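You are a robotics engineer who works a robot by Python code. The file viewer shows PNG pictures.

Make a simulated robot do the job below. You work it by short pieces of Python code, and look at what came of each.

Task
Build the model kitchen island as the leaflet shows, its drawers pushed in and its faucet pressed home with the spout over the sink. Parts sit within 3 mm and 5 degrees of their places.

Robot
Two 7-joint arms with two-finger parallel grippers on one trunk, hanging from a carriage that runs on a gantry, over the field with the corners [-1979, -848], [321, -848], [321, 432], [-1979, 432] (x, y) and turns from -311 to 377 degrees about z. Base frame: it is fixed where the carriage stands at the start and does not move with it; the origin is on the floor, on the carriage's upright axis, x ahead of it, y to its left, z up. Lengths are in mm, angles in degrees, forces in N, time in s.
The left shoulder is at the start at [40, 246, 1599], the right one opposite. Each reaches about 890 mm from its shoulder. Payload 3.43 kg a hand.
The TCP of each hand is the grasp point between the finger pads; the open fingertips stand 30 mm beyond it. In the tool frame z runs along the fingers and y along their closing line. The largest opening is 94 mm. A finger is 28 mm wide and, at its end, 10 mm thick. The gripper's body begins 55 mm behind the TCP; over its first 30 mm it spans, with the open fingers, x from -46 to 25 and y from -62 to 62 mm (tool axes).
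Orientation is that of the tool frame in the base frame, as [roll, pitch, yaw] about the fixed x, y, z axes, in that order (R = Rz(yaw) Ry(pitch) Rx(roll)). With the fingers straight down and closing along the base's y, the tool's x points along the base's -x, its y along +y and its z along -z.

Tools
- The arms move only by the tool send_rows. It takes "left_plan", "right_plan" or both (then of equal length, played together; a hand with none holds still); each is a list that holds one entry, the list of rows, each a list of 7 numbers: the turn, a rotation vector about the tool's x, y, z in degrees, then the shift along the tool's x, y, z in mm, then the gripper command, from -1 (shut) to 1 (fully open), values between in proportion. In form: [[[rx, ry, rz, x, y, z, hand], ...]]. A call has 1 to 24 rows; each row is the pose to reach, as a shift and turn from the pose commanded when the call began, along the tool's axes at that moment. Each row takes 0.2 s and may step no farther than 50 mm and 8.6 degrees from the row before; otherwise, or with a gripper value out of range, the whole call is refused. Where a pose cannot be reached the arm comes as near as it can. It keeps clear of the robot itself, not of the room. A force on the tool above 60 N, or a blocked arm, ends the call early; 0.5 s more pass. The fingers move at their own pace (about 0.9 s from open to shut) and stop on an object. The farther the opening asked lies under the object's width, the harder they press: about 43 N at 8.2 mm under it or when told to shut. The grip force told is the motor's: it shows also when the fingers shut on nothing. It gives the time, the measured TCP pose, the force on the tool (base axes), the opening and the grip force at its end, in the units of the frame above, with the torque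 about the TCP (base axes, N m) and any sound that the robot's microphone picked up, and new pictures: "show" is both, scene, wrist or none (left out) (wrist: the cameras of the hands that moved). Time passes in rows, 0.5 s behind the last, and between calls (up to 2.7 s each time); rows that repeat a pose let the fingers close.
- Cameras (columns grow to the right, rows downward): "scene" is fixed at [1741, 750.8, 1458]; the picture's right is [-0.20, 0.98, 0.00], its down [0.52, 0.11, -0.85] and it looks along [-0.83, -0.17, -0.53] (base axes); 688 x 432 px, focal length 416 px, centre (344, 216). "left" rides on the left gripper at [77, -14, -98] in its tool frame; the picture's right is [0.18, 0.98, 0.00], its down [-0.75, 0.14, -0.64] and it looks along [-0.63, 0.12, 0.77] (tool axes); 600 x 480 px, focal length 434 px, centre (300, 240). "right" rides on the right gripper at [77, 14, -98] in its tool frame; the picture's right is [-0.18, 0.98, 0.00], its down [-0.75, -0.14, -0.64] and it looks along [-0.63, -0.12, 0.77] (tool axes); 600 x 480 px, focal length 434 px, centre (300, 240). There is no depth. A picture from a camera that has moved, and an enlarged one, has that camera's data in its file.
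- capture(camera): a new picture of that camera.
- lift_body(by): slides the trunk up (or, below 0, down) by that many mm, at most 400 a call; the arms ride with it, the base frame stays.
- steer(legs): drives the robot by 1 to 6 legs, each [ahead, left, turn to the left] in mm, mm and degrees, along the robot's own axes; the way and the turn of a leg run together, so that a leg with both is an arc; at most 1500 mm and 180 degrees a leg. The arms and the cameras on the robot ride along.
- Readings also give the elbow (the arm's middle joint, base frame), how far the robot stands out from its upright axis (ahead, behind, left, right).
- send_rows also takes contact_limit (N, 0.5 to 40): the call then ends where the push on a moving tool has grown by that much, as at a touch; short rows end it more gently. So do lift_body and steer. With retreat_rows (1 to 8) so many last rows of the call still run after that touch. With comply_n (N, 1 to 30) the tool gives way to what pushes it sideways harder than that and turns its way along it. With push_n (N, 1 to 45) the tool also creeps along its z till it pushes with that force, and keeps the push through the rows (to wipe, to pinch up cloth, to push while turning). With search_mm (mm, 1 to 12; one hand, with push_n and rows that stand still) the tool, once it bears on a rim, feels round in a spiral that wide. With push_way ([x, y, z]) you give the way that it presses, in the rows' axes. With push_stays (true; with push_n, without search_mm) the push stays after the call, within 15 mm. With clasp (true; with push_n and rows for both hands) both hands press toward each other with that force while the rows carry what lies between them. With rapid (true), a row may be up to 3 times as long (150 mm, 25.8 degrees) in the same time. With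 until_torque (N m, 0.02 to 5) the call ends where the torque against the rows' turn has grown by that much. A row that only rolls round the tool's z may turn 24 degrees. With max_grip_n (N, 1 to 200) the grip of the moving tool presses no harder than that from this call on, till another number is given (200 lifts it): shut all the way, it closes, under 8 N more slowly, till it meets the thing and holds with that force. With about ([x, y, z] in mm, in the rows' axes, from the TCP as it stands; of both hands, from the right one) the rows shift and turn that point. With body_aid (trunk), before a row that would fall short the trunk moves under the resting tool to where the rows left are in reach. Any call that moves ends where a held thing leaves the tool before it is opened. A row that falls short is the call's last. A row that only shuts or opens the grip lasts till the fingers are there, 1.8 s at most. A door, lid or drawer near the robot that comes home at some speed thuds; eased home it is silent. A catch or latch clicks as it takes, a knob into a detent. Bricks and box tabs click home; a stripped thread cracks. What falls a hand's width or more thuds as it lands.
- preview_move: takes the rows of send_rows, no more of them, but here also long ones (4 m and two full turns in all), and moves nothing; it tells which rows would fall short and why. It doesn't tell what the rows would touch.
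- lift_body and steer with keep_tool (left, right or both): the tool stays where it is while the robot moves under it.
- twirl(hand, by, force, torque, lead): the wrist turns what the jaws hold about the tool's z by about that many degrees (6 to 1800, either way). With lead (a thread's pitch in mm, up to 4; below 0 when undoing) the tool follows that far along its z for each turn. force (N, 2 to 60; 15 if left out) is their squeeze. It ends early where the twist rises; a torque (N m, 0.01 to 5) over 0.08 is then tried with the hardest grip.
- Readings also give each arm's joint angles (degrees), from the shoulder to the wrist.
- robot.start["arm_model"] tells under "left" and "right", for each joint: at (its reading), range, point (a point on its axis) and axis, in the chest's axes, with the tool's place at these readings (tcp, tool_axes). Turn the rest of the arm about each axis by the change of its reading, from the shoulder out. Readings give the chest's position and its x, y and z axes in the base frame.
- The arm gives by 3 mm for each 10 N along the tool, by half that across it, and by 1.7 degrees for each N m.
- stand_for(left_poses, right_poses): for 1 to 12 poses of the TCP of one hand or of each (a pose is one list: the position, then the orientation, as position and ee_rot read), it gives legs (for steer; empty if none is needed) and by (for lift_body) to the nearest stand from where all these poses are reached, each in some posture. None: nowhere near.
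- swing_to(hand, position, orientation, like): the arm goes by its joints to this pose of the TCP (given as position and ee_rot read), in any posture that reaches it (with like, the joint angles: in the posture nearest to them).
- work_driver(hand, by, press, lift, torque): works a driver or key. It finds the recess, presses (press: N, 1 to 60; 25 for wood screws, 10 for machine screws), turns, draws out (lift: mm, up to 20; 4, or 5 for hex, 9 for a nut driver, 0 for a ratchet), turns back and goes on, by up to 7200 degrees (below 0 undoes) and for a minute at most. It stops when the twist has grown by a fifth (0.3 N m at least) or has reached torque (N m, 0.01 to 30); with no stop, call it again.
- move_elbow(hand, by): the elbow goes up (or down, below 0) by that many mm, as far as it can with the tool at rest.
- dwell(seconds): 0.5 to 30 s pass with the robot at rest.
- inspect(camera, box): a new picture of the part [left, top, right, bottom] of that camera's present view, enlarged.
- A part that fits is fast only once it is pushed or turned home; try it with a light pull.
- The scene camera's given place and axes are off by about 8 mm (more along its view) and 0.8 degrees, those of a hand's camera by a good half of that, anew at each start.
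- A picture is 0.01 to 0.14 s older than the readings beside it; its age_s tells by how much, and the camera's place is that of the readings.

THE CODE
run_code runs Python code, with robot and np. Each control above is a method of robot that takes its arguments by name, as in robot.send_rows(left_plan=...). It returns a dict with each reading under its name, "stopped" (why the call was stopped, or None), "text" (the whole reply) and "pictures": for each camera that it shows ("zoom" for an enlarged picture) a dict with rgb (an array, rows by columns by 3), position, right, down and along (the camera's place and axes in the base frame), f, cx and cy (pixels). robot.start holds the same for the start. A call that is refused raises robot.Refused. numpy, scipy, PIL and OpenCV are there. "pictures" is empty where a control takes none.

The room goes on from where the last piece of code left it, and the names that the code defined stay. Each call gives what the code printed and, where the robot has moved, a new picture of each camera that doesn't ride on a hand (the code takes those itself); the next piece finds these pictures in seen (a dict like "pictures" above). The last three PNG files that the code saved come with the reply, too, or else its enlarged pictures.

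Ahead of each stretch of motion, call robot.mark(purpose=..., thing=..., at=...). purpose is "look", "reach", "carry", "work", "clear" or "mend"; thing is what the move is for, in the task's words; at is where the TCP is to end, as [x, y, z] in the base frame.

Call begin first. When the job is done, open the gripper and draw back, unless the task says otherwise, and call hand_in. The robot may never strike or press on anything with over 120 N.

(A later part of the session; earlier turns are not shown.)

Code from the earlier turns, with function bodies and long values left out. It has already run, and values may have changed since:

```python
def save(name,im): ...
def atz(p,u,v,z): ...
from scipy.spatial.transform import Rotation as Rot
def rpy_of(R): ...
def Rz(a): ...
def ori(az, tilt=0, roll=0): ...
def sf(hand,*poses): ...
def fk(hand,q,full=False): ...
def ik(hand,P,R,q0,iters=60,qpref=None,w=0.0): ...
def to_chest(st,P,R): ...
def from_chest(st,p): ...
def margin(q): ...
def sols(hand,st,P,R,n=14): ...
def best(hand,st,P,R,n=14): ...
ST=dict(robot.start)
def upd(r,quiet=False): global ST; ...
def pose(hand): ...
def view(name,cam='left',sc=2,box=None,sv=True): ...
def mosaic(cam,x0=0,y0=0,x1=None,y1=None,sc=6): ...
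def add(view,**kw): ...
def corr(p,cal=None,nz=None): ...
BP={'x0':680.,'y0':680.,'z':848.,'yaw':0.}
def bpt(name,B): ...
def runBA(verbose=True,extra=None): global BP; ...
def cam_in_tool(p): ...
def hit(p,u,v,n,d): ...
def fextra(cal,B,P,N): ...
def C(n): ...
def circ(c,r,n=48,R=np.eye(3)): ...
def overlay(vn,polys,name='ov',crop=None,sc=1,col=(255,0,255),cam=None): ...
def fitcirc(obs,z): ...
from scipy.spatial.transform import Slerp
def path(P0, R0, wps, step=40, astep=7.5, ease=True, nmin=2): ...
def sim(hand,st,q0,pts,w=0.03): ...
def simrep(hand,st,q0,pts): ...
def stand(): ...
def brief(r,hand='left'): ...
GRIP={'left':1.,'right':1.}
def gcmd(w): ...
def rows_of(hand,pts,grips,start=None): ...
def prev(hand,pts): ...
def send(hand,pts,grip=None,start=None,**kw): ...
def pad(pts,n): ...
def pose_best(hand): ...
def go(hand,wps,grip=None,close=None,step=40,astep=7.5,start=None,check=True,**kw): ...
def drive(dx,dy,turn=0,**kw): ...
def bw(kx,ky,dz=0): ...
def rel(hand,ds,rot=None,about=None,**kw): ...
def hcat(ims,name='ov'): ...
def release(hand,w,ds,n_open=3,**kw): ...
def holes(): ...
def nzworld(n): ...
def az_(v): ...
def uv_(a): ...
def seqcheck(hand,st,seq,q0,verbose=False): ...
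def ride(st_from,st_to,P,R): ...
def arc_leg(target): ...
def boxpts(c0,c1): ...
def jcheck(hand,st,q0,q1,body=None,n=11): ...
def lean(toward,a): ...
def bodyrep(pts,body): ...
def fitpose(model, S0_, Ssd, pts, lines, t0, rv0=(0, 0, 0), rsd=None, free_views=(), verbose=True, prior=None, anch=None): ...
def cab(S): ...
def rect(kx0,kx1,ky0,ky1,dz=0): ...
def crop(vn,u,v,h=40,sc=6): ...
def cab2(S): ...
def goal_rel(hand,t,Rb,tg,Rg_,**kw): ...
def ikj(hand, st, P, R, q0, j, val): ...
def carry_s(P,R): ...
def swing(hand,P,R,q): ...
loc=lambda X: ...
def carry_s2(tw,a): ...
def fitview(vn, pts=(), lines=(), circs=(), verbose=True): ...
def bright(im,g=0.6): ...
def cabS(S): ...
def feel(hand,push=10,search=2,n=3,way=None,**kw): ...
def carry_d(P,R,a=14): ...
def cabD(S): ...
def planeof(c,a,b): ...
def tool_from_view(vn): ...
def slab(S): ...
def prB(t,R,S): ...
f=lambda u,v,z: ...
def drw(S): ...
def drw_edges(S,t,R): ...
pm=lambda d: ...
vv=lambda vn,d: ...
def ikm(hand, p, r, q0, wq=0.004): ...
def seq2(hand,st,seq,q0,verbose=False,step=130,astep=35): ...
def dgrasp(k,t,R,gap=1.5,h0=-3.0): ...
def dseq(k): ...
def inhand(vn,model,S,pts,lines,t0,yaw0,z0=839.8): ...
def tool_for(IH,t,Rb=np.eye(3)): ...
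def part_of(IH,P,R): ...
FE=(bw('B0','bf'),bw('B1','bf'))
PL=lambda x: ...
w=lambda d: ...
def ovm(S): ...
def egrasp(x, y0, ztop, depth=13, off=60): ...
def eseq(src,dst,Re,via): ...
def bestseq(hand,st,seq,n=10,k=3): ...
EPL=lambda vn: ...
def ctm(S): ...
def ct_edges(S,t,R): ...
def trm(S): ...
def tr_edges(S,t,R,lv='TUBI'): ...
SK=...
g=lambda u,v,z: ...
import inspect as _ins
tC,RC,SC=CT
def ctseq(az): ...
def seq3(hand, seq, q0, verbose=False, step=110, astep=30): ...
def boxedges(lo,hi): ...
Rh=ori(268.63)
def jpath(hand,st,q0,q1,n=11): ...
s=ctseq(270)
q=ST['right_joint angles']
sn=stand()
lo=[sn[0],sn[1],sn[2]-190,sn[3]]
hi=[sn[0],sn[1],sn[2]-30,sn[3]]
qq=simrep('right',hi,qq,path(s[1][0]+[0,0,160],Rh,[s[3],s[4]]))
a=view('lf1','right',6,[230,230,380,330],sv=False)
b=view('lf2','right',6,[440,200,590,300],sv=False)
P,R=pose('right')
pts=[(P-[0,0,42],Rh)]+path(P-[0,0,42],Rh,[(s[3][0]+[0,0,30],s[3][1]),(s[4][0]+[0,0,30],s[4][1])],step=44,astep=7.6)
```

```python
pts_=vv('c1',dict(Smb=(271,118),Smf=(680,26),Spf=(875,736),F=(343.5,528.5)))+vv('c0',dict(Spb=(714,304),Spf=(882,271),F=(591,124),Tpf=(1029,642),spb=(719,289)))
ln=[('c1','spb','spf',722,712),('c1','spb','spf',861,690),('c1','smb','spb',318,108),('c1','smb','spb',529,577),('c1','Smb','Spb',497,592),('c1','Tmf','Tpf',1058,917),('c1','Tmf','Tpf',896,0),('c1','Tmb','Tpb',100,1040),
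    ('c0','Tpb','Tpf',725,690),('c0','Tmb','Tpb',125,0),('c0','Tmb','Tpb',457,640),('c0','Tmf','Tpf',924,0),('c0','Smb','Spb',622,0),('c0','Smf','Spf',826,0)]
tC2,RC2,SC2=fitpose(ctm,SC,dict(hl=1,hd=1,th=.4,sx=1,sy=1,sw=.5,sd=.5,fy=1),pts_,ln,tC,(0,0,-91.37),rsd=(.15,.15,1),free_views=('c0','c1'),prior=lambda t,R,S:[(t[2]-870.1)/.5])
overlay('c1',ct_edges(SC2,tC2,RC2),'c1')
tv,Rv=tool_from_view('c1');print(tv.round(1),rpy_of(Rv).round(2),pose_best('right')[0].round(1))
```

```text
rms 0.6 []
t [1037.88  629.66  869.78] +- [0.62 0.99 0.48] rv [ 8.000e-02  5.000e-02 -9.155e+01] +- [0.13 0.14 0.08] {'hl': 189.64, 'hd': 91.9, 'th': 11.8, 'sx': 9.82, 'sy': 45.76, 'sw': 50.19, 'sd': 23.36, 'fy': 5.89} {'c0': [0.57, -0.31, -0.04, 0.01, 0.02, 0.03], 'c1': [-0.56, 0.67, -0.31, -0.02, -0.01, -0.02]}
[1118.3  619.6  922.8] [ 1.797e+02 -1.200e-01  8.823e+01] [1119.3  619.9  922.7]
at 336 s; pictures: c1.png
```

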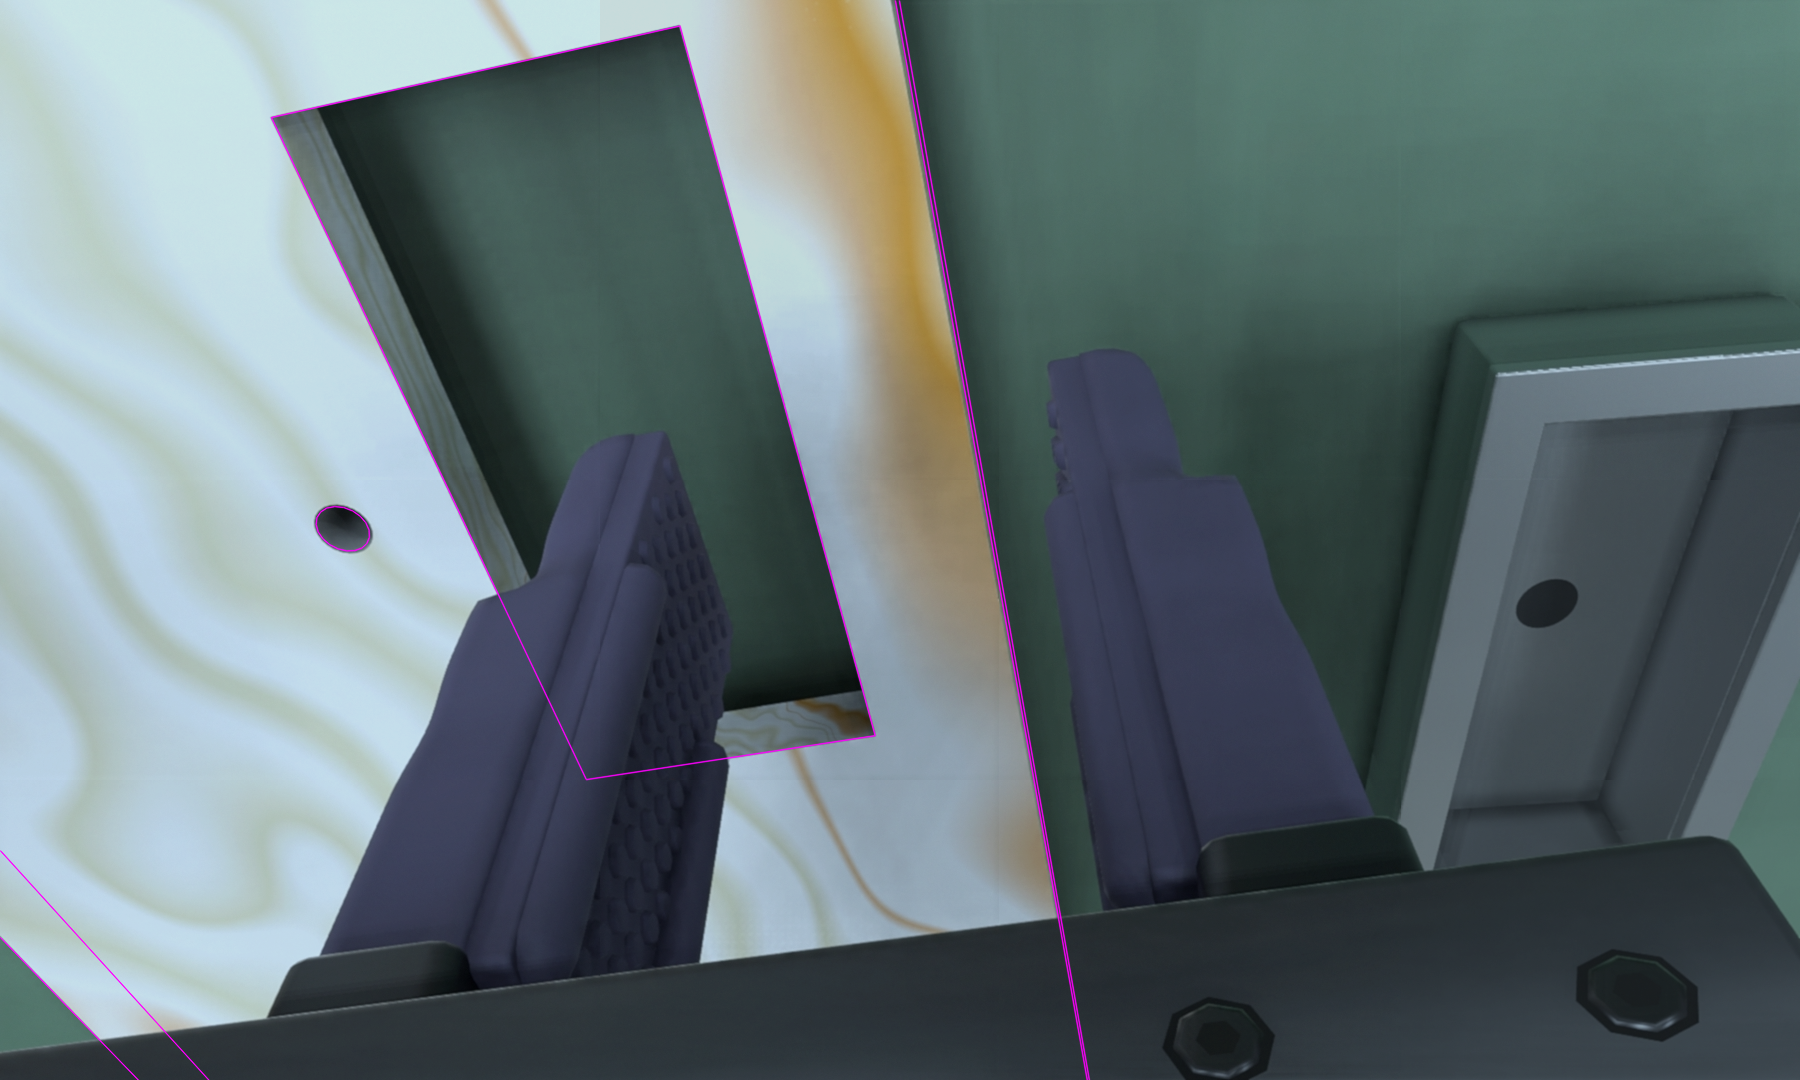

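```python
CT=(tC2,RC2,SC2);tC,RC,SC=CT
Pg=tC+RC@np.array([6.0,80.5,0]);Pg[2]=tC[2]-11.8-4.5+30.4;Rg=ori(360-91.55)
print(Pg)
robot.mark(purpose='reach',thing='countertop',at=[float(x) for x in Pg])
P,R=pose_best('right')
Pt=P+(Pg-tv);Rt=(Rg@Rv.T)@R
pts=path(P,R,[(Pt,Rt)],step=16);prev('right',pts)
pts=pts+[pts[-1]];g=[GRIP['right']]*(len(pts)-1)+[-1]
r=send('right',pts,g,start=(P,R))
v=view('c2','right',3)
```

```text
[1118.18728991  621.48860763  883.8750536 ]
  preview: every row is in reach
stop None t 338.8 right [1116.3, 620.7, 884.4] [-179.8, 0.1, 88.7] F [1.3, 1.3, -0.1] T [-0.04, 0.03, -0.01] w 21.9 43.0 q [-2, 77, -36, 39, -55, 18, -128] el [888.5, 511.2, 1293.5] st [319.7, 429.5, 1388.0, 91.8]
  >> ["right joints allow a turn about the tool's z of: [360.0, -60.0]"]
at 339 s; pictures: scene, c2.png
```

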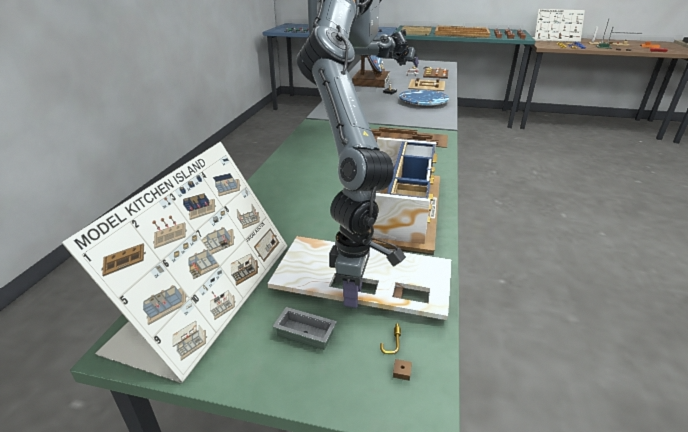

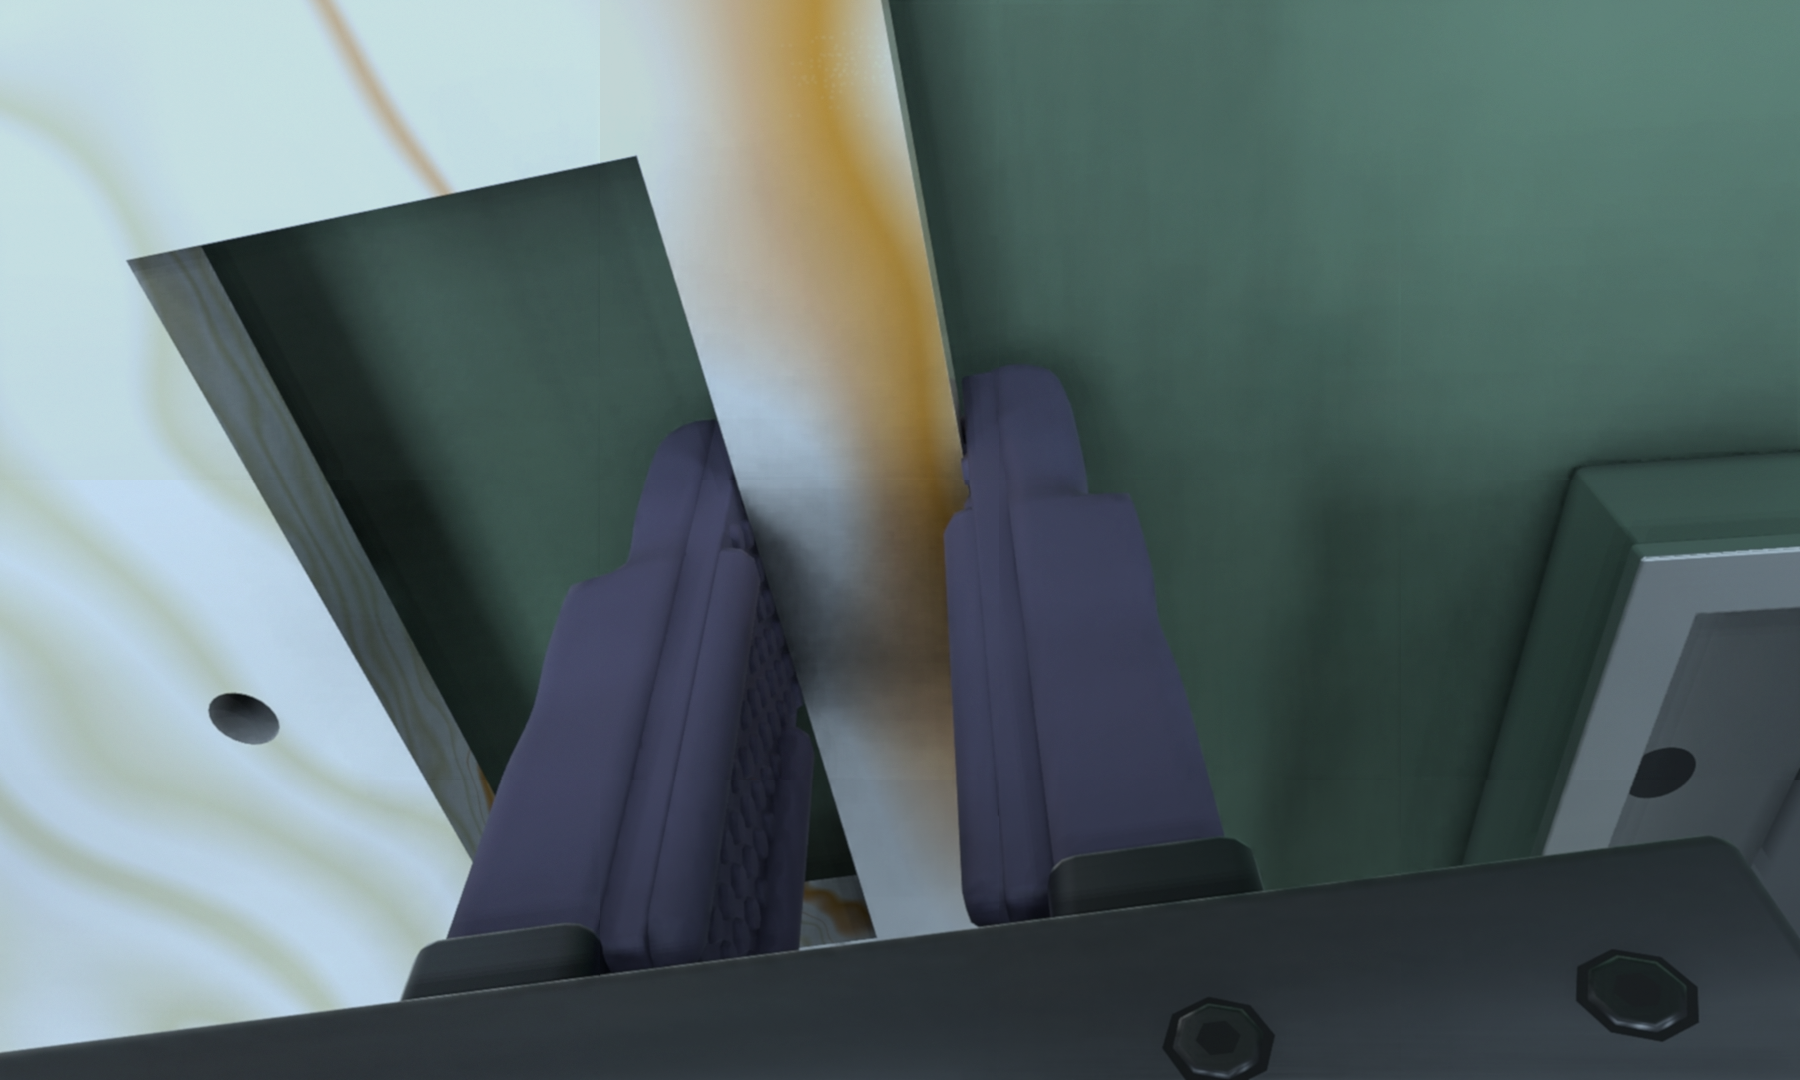

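```python
robot.mark(purpose='carry',thing='countertop',at=[697.2,744.5,1006.0])
r=brief(robot.lift_body(by=18),'right')
v=view('c3','right',3)
v=view('s_c','scene',6,[255,215,465,335])
```

```text
stop None t 339.7 right [1118.1, 621.4, 900.8] [179.8, -0.2, 88.6] F [-0.2, 0.6, -5.4] T [0.0, -0.5, -0.03] w 21.9 43.5 q [-2, 77, -34, 39, -55, 18, -128] el [890.2, 510.4, 1309.2] st [318.4, 429.9, 1405.6, 91.8]
at 340 s; pictures: scene, c3.png, s_c.png
```

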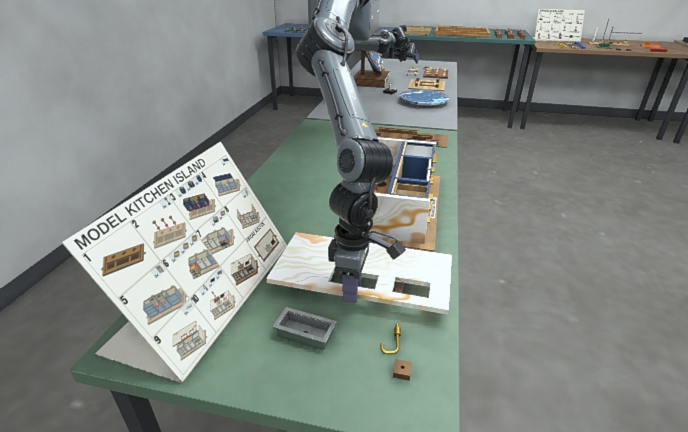

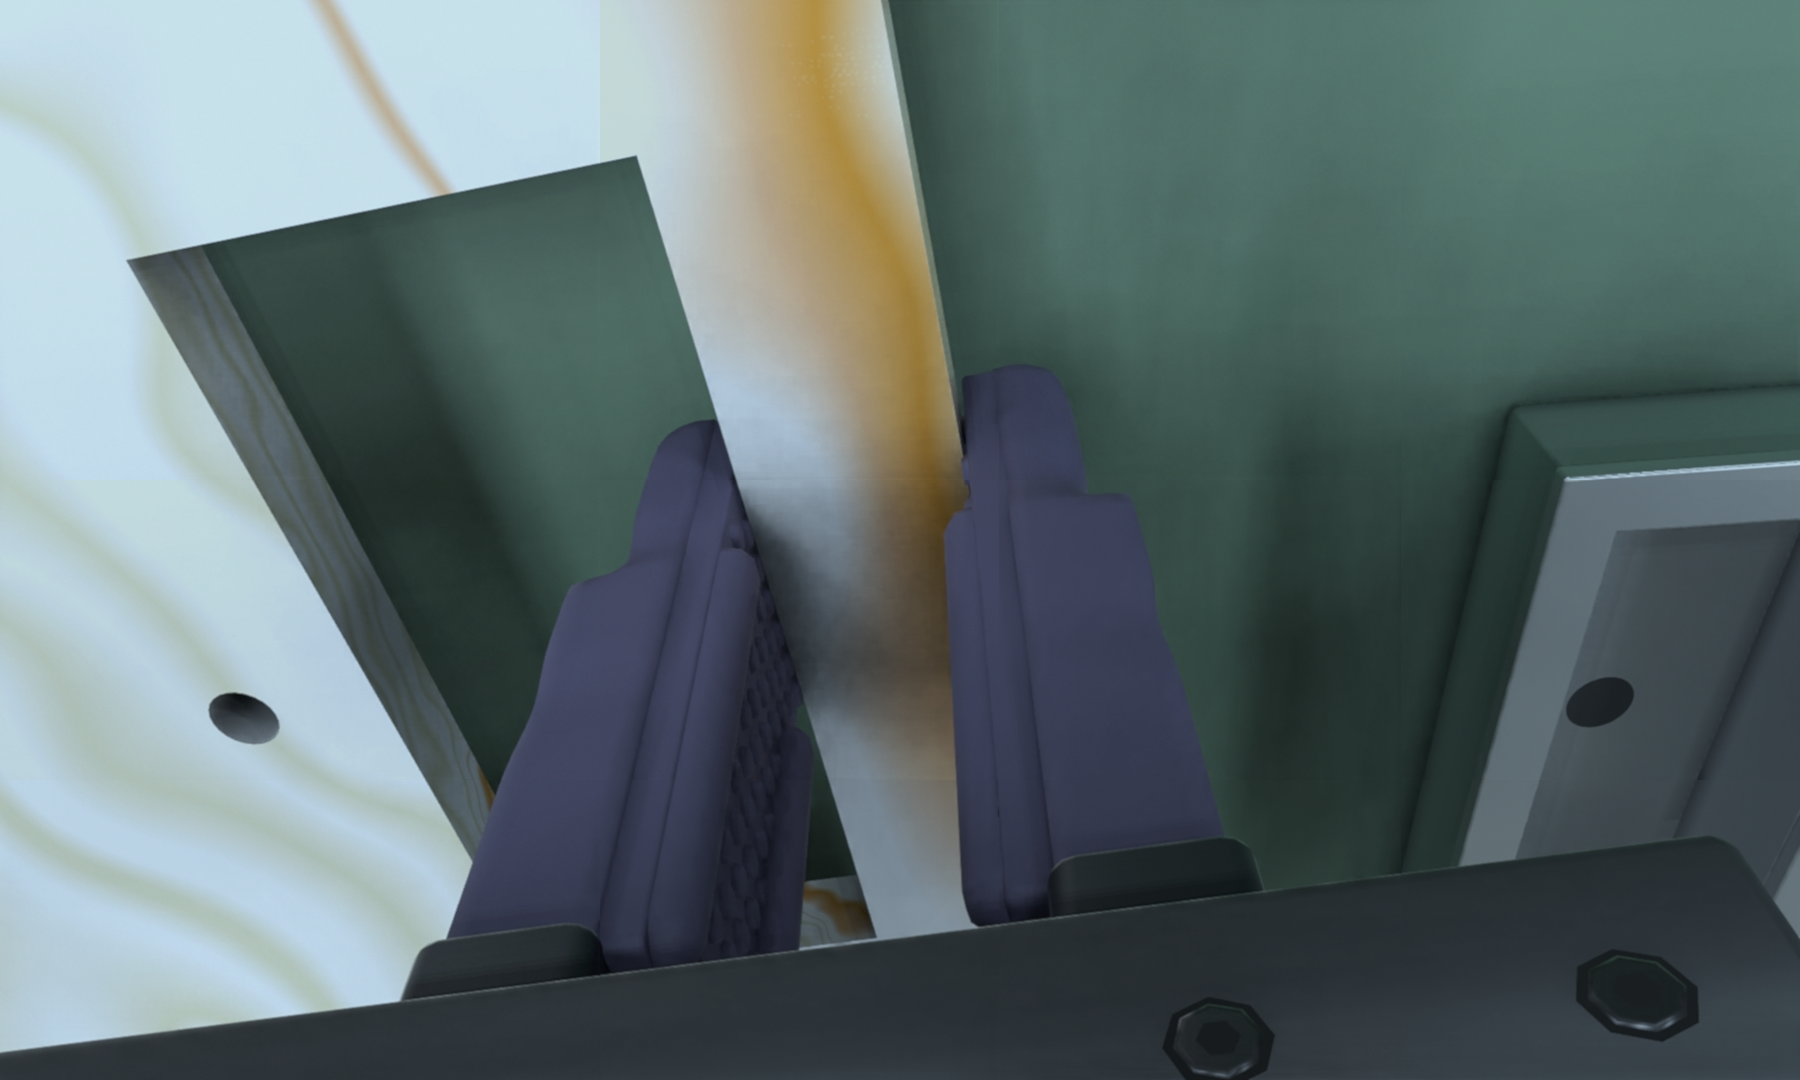

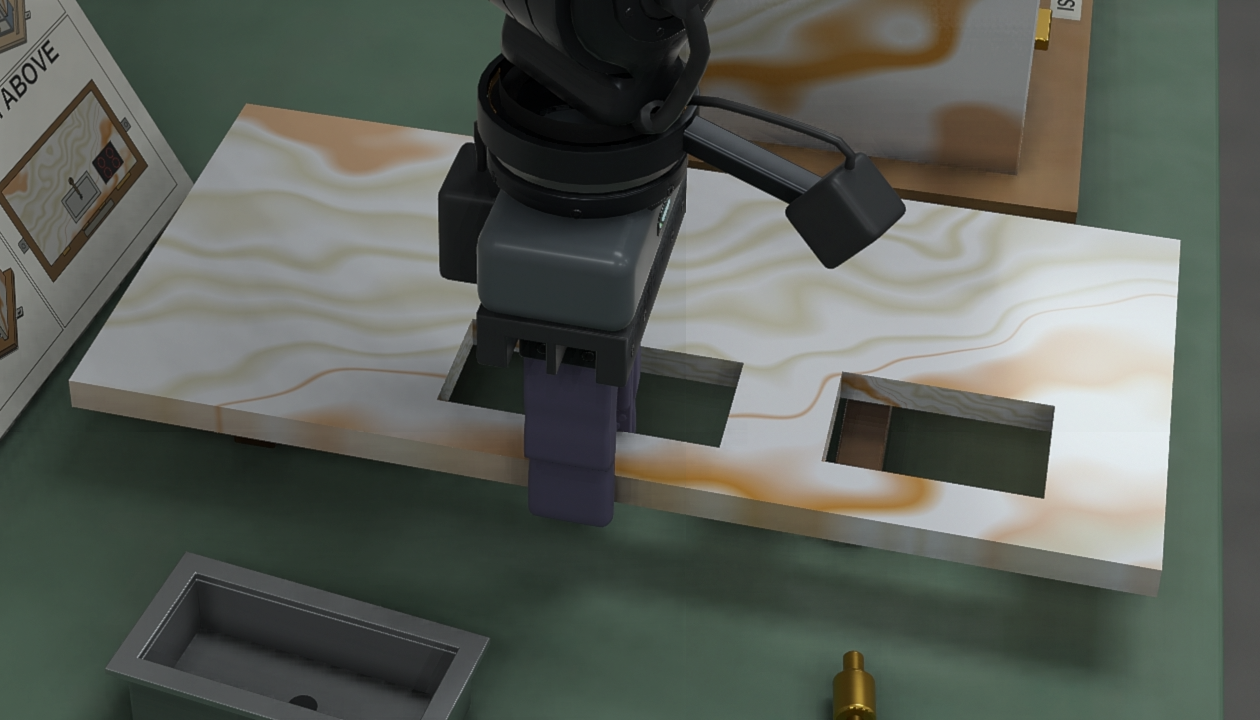

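```python
pts_=vv('c3',dict(Smb=(127,260),Smf=(637,156),Spf=(877,938),F=(244,718.5)))+vv('s_c',dict(Tpb=(246,103.5),Tmb=(1180.5,240),Tpf=(69,381),Tmf=(1162,570),Bpf=(72,407),Bmf=(1158,597),Spf=(438,400),Smf=(720,447),Smb=(743,363),Cpb=(842,372),Cmb=(1055,406),Cmf=(1045,498),Cpf=(822,461)))
ln=[('c3','smb','spb',203,246),('c3','smb','spb',494,793),('c3','Smb','Spb',472,861),('c3','Tmf','Tpf',882,0),('c3','Bmf','Bpf',889,0),('c3','Tmf','Tpf',960,448),('c3','spb','spf',806,880),('c3','spb','spf',857,875)]
t3,R3,S3=fitpose(ctm,SC,dict(hl=.7,hd=.4,th=.3,sx=.7,sy=.4,sw=.3,sd=.2,fy=.4,cx=1,cy=1,cw=.5,cd=.5),pts_,ln,tC+[0,0,16],(0,0,-91.5),rsd=(2,2,1),free_views=('c3',))
tv,Rv=tool_from_view('c3');IH=(Rv.T@(t3-tv),Rv.T@R3);print(tv.round(1),rpy_of(Rv).round(2),rpy_of(R3).round(2),IH[0].round(2),rpy_of(IH[1]).round(2))
r=brief(robot.lift_body(by=145),'right')
P,R=pose_best('right')
Pt,Rt=tool_for(IH,[691.2,664,991.6+14],Rz(0.06));print(Pt,rpy_of(Rt))
Pm=Pt+[25,-6,24]
pts=path(P,R,[(Pm,Slerp([0,1],Rot.from_matrix([R,Rt]))(0.95).as_matrix()),(Pt,Rt)],step=30,astep=6.5)
print(len(pts));prev('right',pts)
body=np.array([IH[0]+IH[1]@np.array([a*190,b*92,c]) for a in(-1,1) for b in(-1,1) for c in (0,-11.8)])
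bodyrep(pts+[pts[-1]],body)
```

```text
rms 0.6 []
t [1039.07  627.81  885.48] +- [0.65 0.22 0.55] rv [  0.67  -0.15 -91.49] +- [0.14 0.17 0.1 ] {'hl': 189.9, 'hd': 91.73, 'th': 11.94, 'sx': 9.66, 'sy': 45.92, 'sw': 50.4, 'sd': 23.43, 'fy': 5.96, 'cx': -112.99, 'cy': 42.99, 'cw': 37.51, 'cd': 24.23} {'c3': [0.54, 0.38, 0.69, 0.02, 0.05, -0.07]}
[1119.3  620.2  900.5] [179.59  -0.22  88.58] [  0.51   0.33 -91.48] [  5.56 -80.48  14.49] [-1.7990e+02 -1.1000e-01 -1.7994e+02]
stop None t 342.3 right [1118.3, 620.1, 1045.3] [-179.9, -0.1, 88.6] F [-0.2, -0.7, -4.4] T [0.01, -0.48, 0.01] w 21.9 42.9 q [-1, 77, -36, 38, -55, 19, -129] el [889.5, 510.1, 1453.7] st [319.3, 428.6, 1548.8, 91.8]
[ 696.55846171  744.51502089 1019.95939977] [-1.79901353e+02  1.12263818e-01 -1.79879356e+02]
17
  preview: every row is in reach
    [1105.  625. 1046.] [ 928.  437. 1019.] [1120.  821. 1032.]
    [1047.  644. 1046.] [ 839.  428. 1019.] [1096.  838. 1032.]
    [ 990.  662. 1045.] [ 755.  425. 1019.] [1072.  846. 1032.]
    [ 933.  679. 1045.] [ 680.  429. 1019.] [1047.  847. 1031.]
    [ 875.  696. 1045.] [ 615.  445. 1019.] [1019.  837. 1031.]
    [ 820.  712. 1045.] [ 565.  471. 1018.] [ 986.  819. 1031.]
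    [ 768.  727. 1044.] [ 531.  509. 1018.] [ 948.  793. 1030.]
    [ 717.  740. 1043.] [ 511.  555. 1017.] [ 902.  764. 1029.]
    [ 697.  745. 1020.] [501. 572. 994.] [ 881.  756. 1006.]
at 342 s; pictures: scene
```

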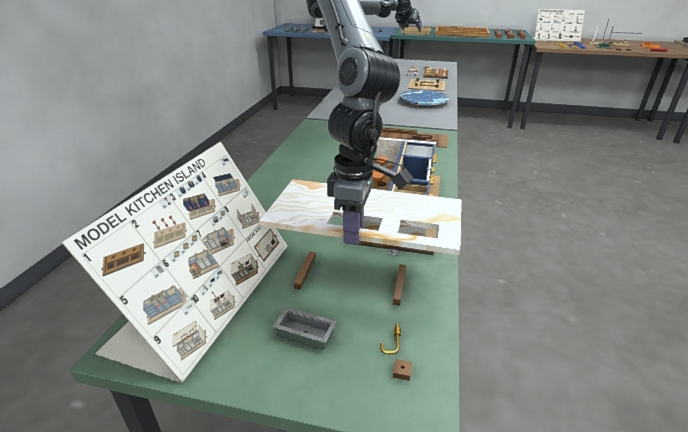

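```python
Pt,Rt=tool_for(IH,[691.2,664,991.6+17],Rz(0.06))
pts=path(P,R,[(Pm,Slerp([0,1],Rot.from_matrix([R,Rt]))(0.95).as_matrix()),(Pt,Rt)],step=28,astep=6)
r=send('right',pts,-1,start=(P,R))
v=view('c4','right',3)
v=view('s_d','scene',6,[330,110,470,270])
```

```text
stop None t 346.6 right [693.5, 741.9, 1025.2] [-179.6, -0.2, -179.6] F [0.6, 0.0, -5.4] T [0.49, 0.01, 0.0] w 21.9 43.3 q [2, 61, -30, 106, -70, -35, -161] el [854.2, 515.8, 1374.6] st [318.7, 429.1, 1552.4, 91.8]
  >> ["right joints allow a turn about the tool's z of: [340.0, -10.0]"]
at 347 s; pictures: scene, c4.png, s_d.png
```

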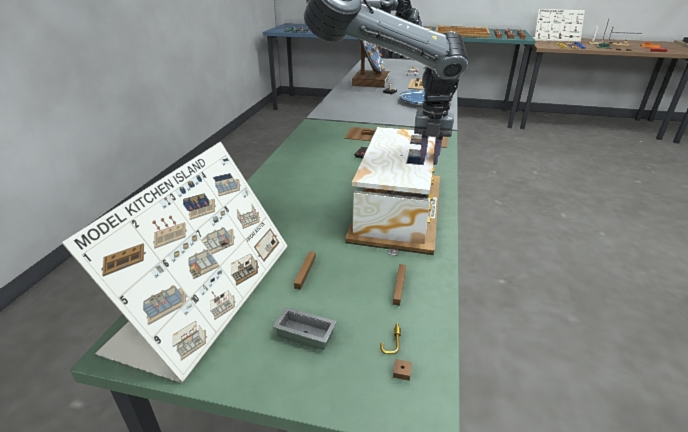

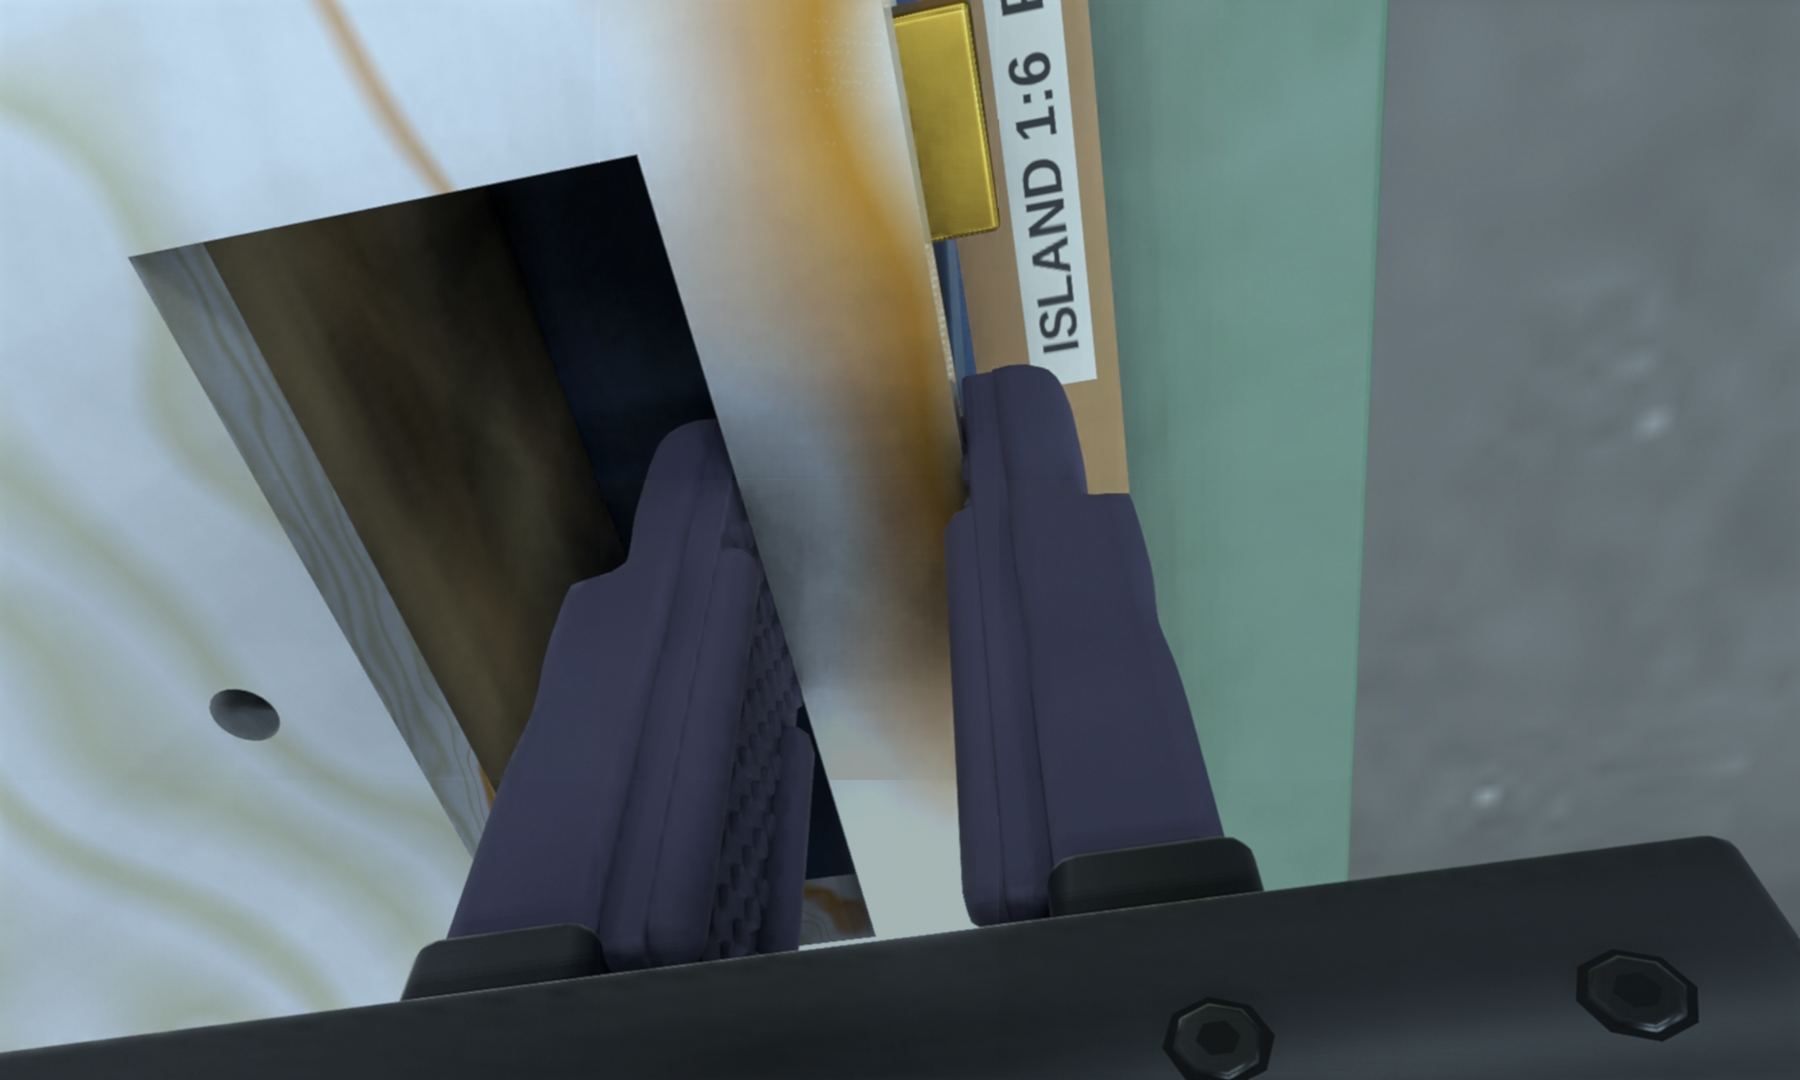

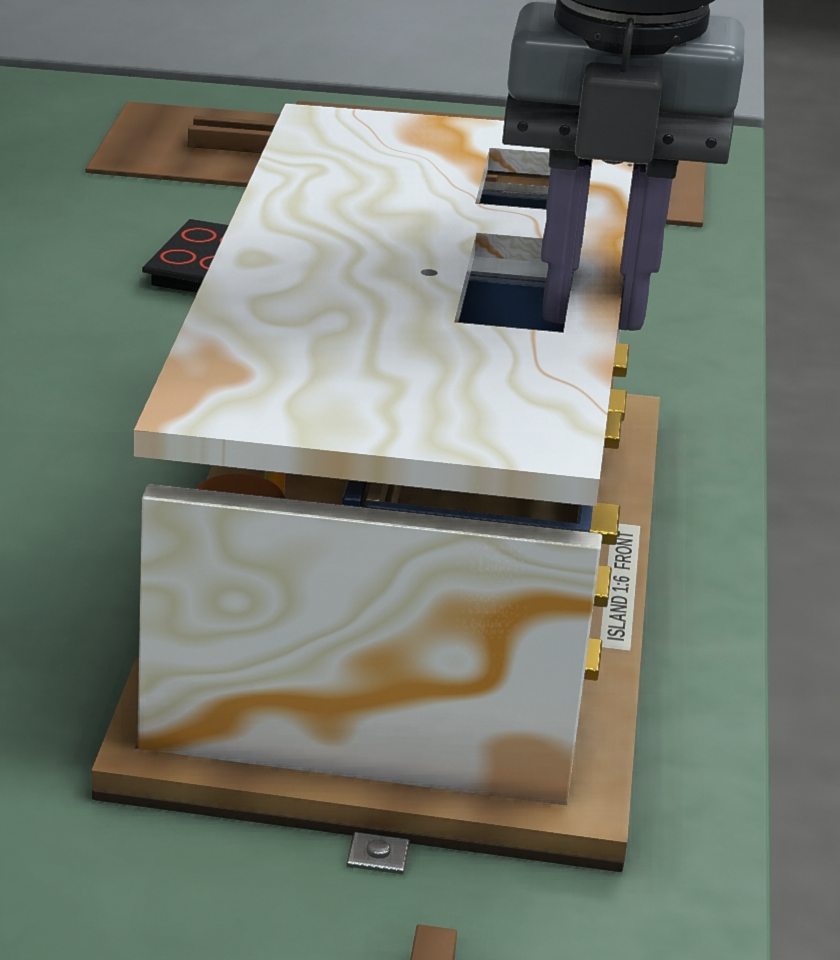

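```python
print(BP if not isinstance(BP,dict) else {k:np.round(v,1).tolist() for k,v in BP.items()});
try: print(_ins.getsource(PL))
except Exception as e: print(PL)
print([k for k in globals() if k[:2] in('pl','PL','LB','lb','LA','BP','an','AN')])
c=C('c4');print(atz(c,1096,379,856.5).round(1),atz(c,1128,492,856).round(1),atz(c,1088,0,856).round(1))
c=C('s_d');print(atz(c,640,526,856.5).round(1),atz(c,630,650,856.5).round(1),atz(c,603,647,856.5).round(1))
```

```text
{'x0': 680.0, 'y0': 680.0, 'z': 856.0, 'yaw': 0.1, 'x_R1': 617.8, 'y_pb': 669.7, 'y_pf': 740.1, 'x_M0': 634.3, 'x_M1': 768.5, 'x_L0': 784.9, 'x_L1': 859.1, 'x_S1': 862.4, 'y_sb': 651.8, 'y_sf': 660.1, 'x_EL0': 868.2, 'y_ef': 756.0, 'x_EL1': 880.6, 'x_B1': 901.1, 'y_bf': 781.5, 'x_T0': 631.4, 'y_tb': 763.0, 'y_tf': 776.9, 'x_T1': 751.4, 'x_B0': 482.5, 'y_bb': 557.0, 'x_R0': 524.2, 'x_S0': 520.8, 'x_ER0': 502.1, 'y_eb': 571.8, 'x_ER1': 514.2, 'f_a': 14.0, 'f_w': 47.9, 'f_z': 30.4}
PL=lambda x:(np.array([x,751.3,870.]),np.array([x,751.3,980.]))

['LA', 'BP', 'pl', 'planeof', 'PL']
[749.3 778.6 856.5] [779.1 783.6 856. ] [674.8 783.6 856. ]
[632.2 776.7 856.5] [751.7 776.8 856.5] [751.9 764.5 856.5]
at 347 s; pictures: none, as the robot has not moved
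```

```python
TP=np.array([751.5,776.85,856.4])
fitview('c4',pts=[(TP,1096,379)],lines=[(*FE,1128,492),(*FE,1088,0),(TP,TP-[120,0.13,0],1060,0),(TP,TP-[0,14,0],1066,384)])
pts_=vv('c4',dict(Smb=(128,257),Smf=(637,155),Spf=(875,936),F=(245,714.5)))+vv('s_d',dict(Tpb=(134.5,430),Tpf=(599.5,479),Bpb=(134.5,456),Bpf=(597,505),Tmb=(285,103.5),Spb=(455,322),Spf=(564,332),Smb=(476,233),Cmb=(489,148),Cpb=(476,203),F=(429,272)))
ln=[('c4','smb','spb',203,242),('c4','smb','spb',496,791),('c4','Smb','Spb',472,858),('c4','Tmf','Tpf',882,0),('c4','Bmf','Bpf',889,0),('c4','Tmf','Tpf',960,448),('c4','spb','spf',806,879),('c4','spb','spf',857,874)]
t4,R4,S4=fitpose(ctm,S3,dict(hl=.5,hd=.2,th=.2,sx=.5,sy=.2,sw=.1,sd=.1,fy=.2),pts_,ln,[689,661,1010],(0,0,0),rsd=(2,2,1))
tv,Rv=tool_from_view('c4');print(tv.round(1),rpy_of(Rv).round(2));print([x.round(2) for x in (part_of(IH,tv,Rv)[0],rpy_of(part_of(IH,tv,Rv)[1]))])
overlay('s_d',ct_edges(S4,t4,R4),'o1')
```

```text
c4 noise [-1.35  1.7   0.48 -0.07 -0.05 -0.02] res [ 0.5  0.5 -0.5 -1.6 -0.3  0.5]
rms 0.8 []
t [ 690.02  661.17 1011.08] +- [0.43 0.12 0.17] rv [0.13 0.4  0.06] +- [0.14 0.1  0.06] {'hl': 190.23, 'hd': 91.87, 'th': 11.88, 'sx': 9.31, 'sy': 45.96, 'sw': 50.66, 'sd': 23.51, 'fy': 5.97} {}
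[ 694.5  742.2 1026.3] [-1.7965e+02 -9.0000e-02 -1.7954e+02]
[array([ 689.59,  661.61, 1012.31]), array([-0.25,  0.2 ,  0.4 ])]
at 347 s; pictures: o1.png
```

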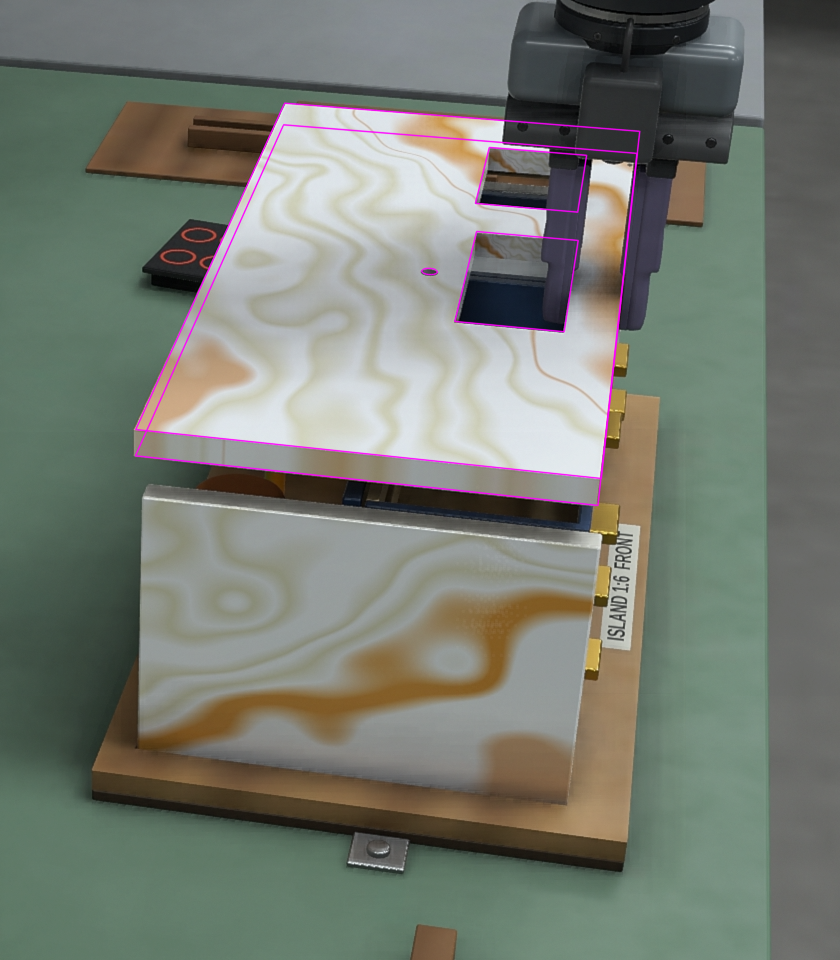

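```python
r=goal_rel('right',t4,R4,np.array([691.4,663.9,996.0]),Rz(0.06),step=8,check=False)
v=view('c5','right',3)
v=view('s_e','scene',6,[330,110,470,270])
```

```text
rot [-0.13 -0.4   0.  ] shift [  1.38   2.73 -15.08]
stop None t 347.9 right [696.2, 746.0, 1011.1] [-179.7, 0.3, -179.9] F [-0.4, -0.1, -4.6] T [0.5, 0.02, 0.01] w 21.9 43.2 q [2, 60, -32, 102, -68, -36, -164] el [846.9, 518.0, 1365.9] st [318.7, 429.1, 1552.4, 91.8]
  >> ["right joints allow a turn about the tool's z of: [340.0, -10.0]"]
at 348 s; pictures: scene, c5.png, s_e.png
```

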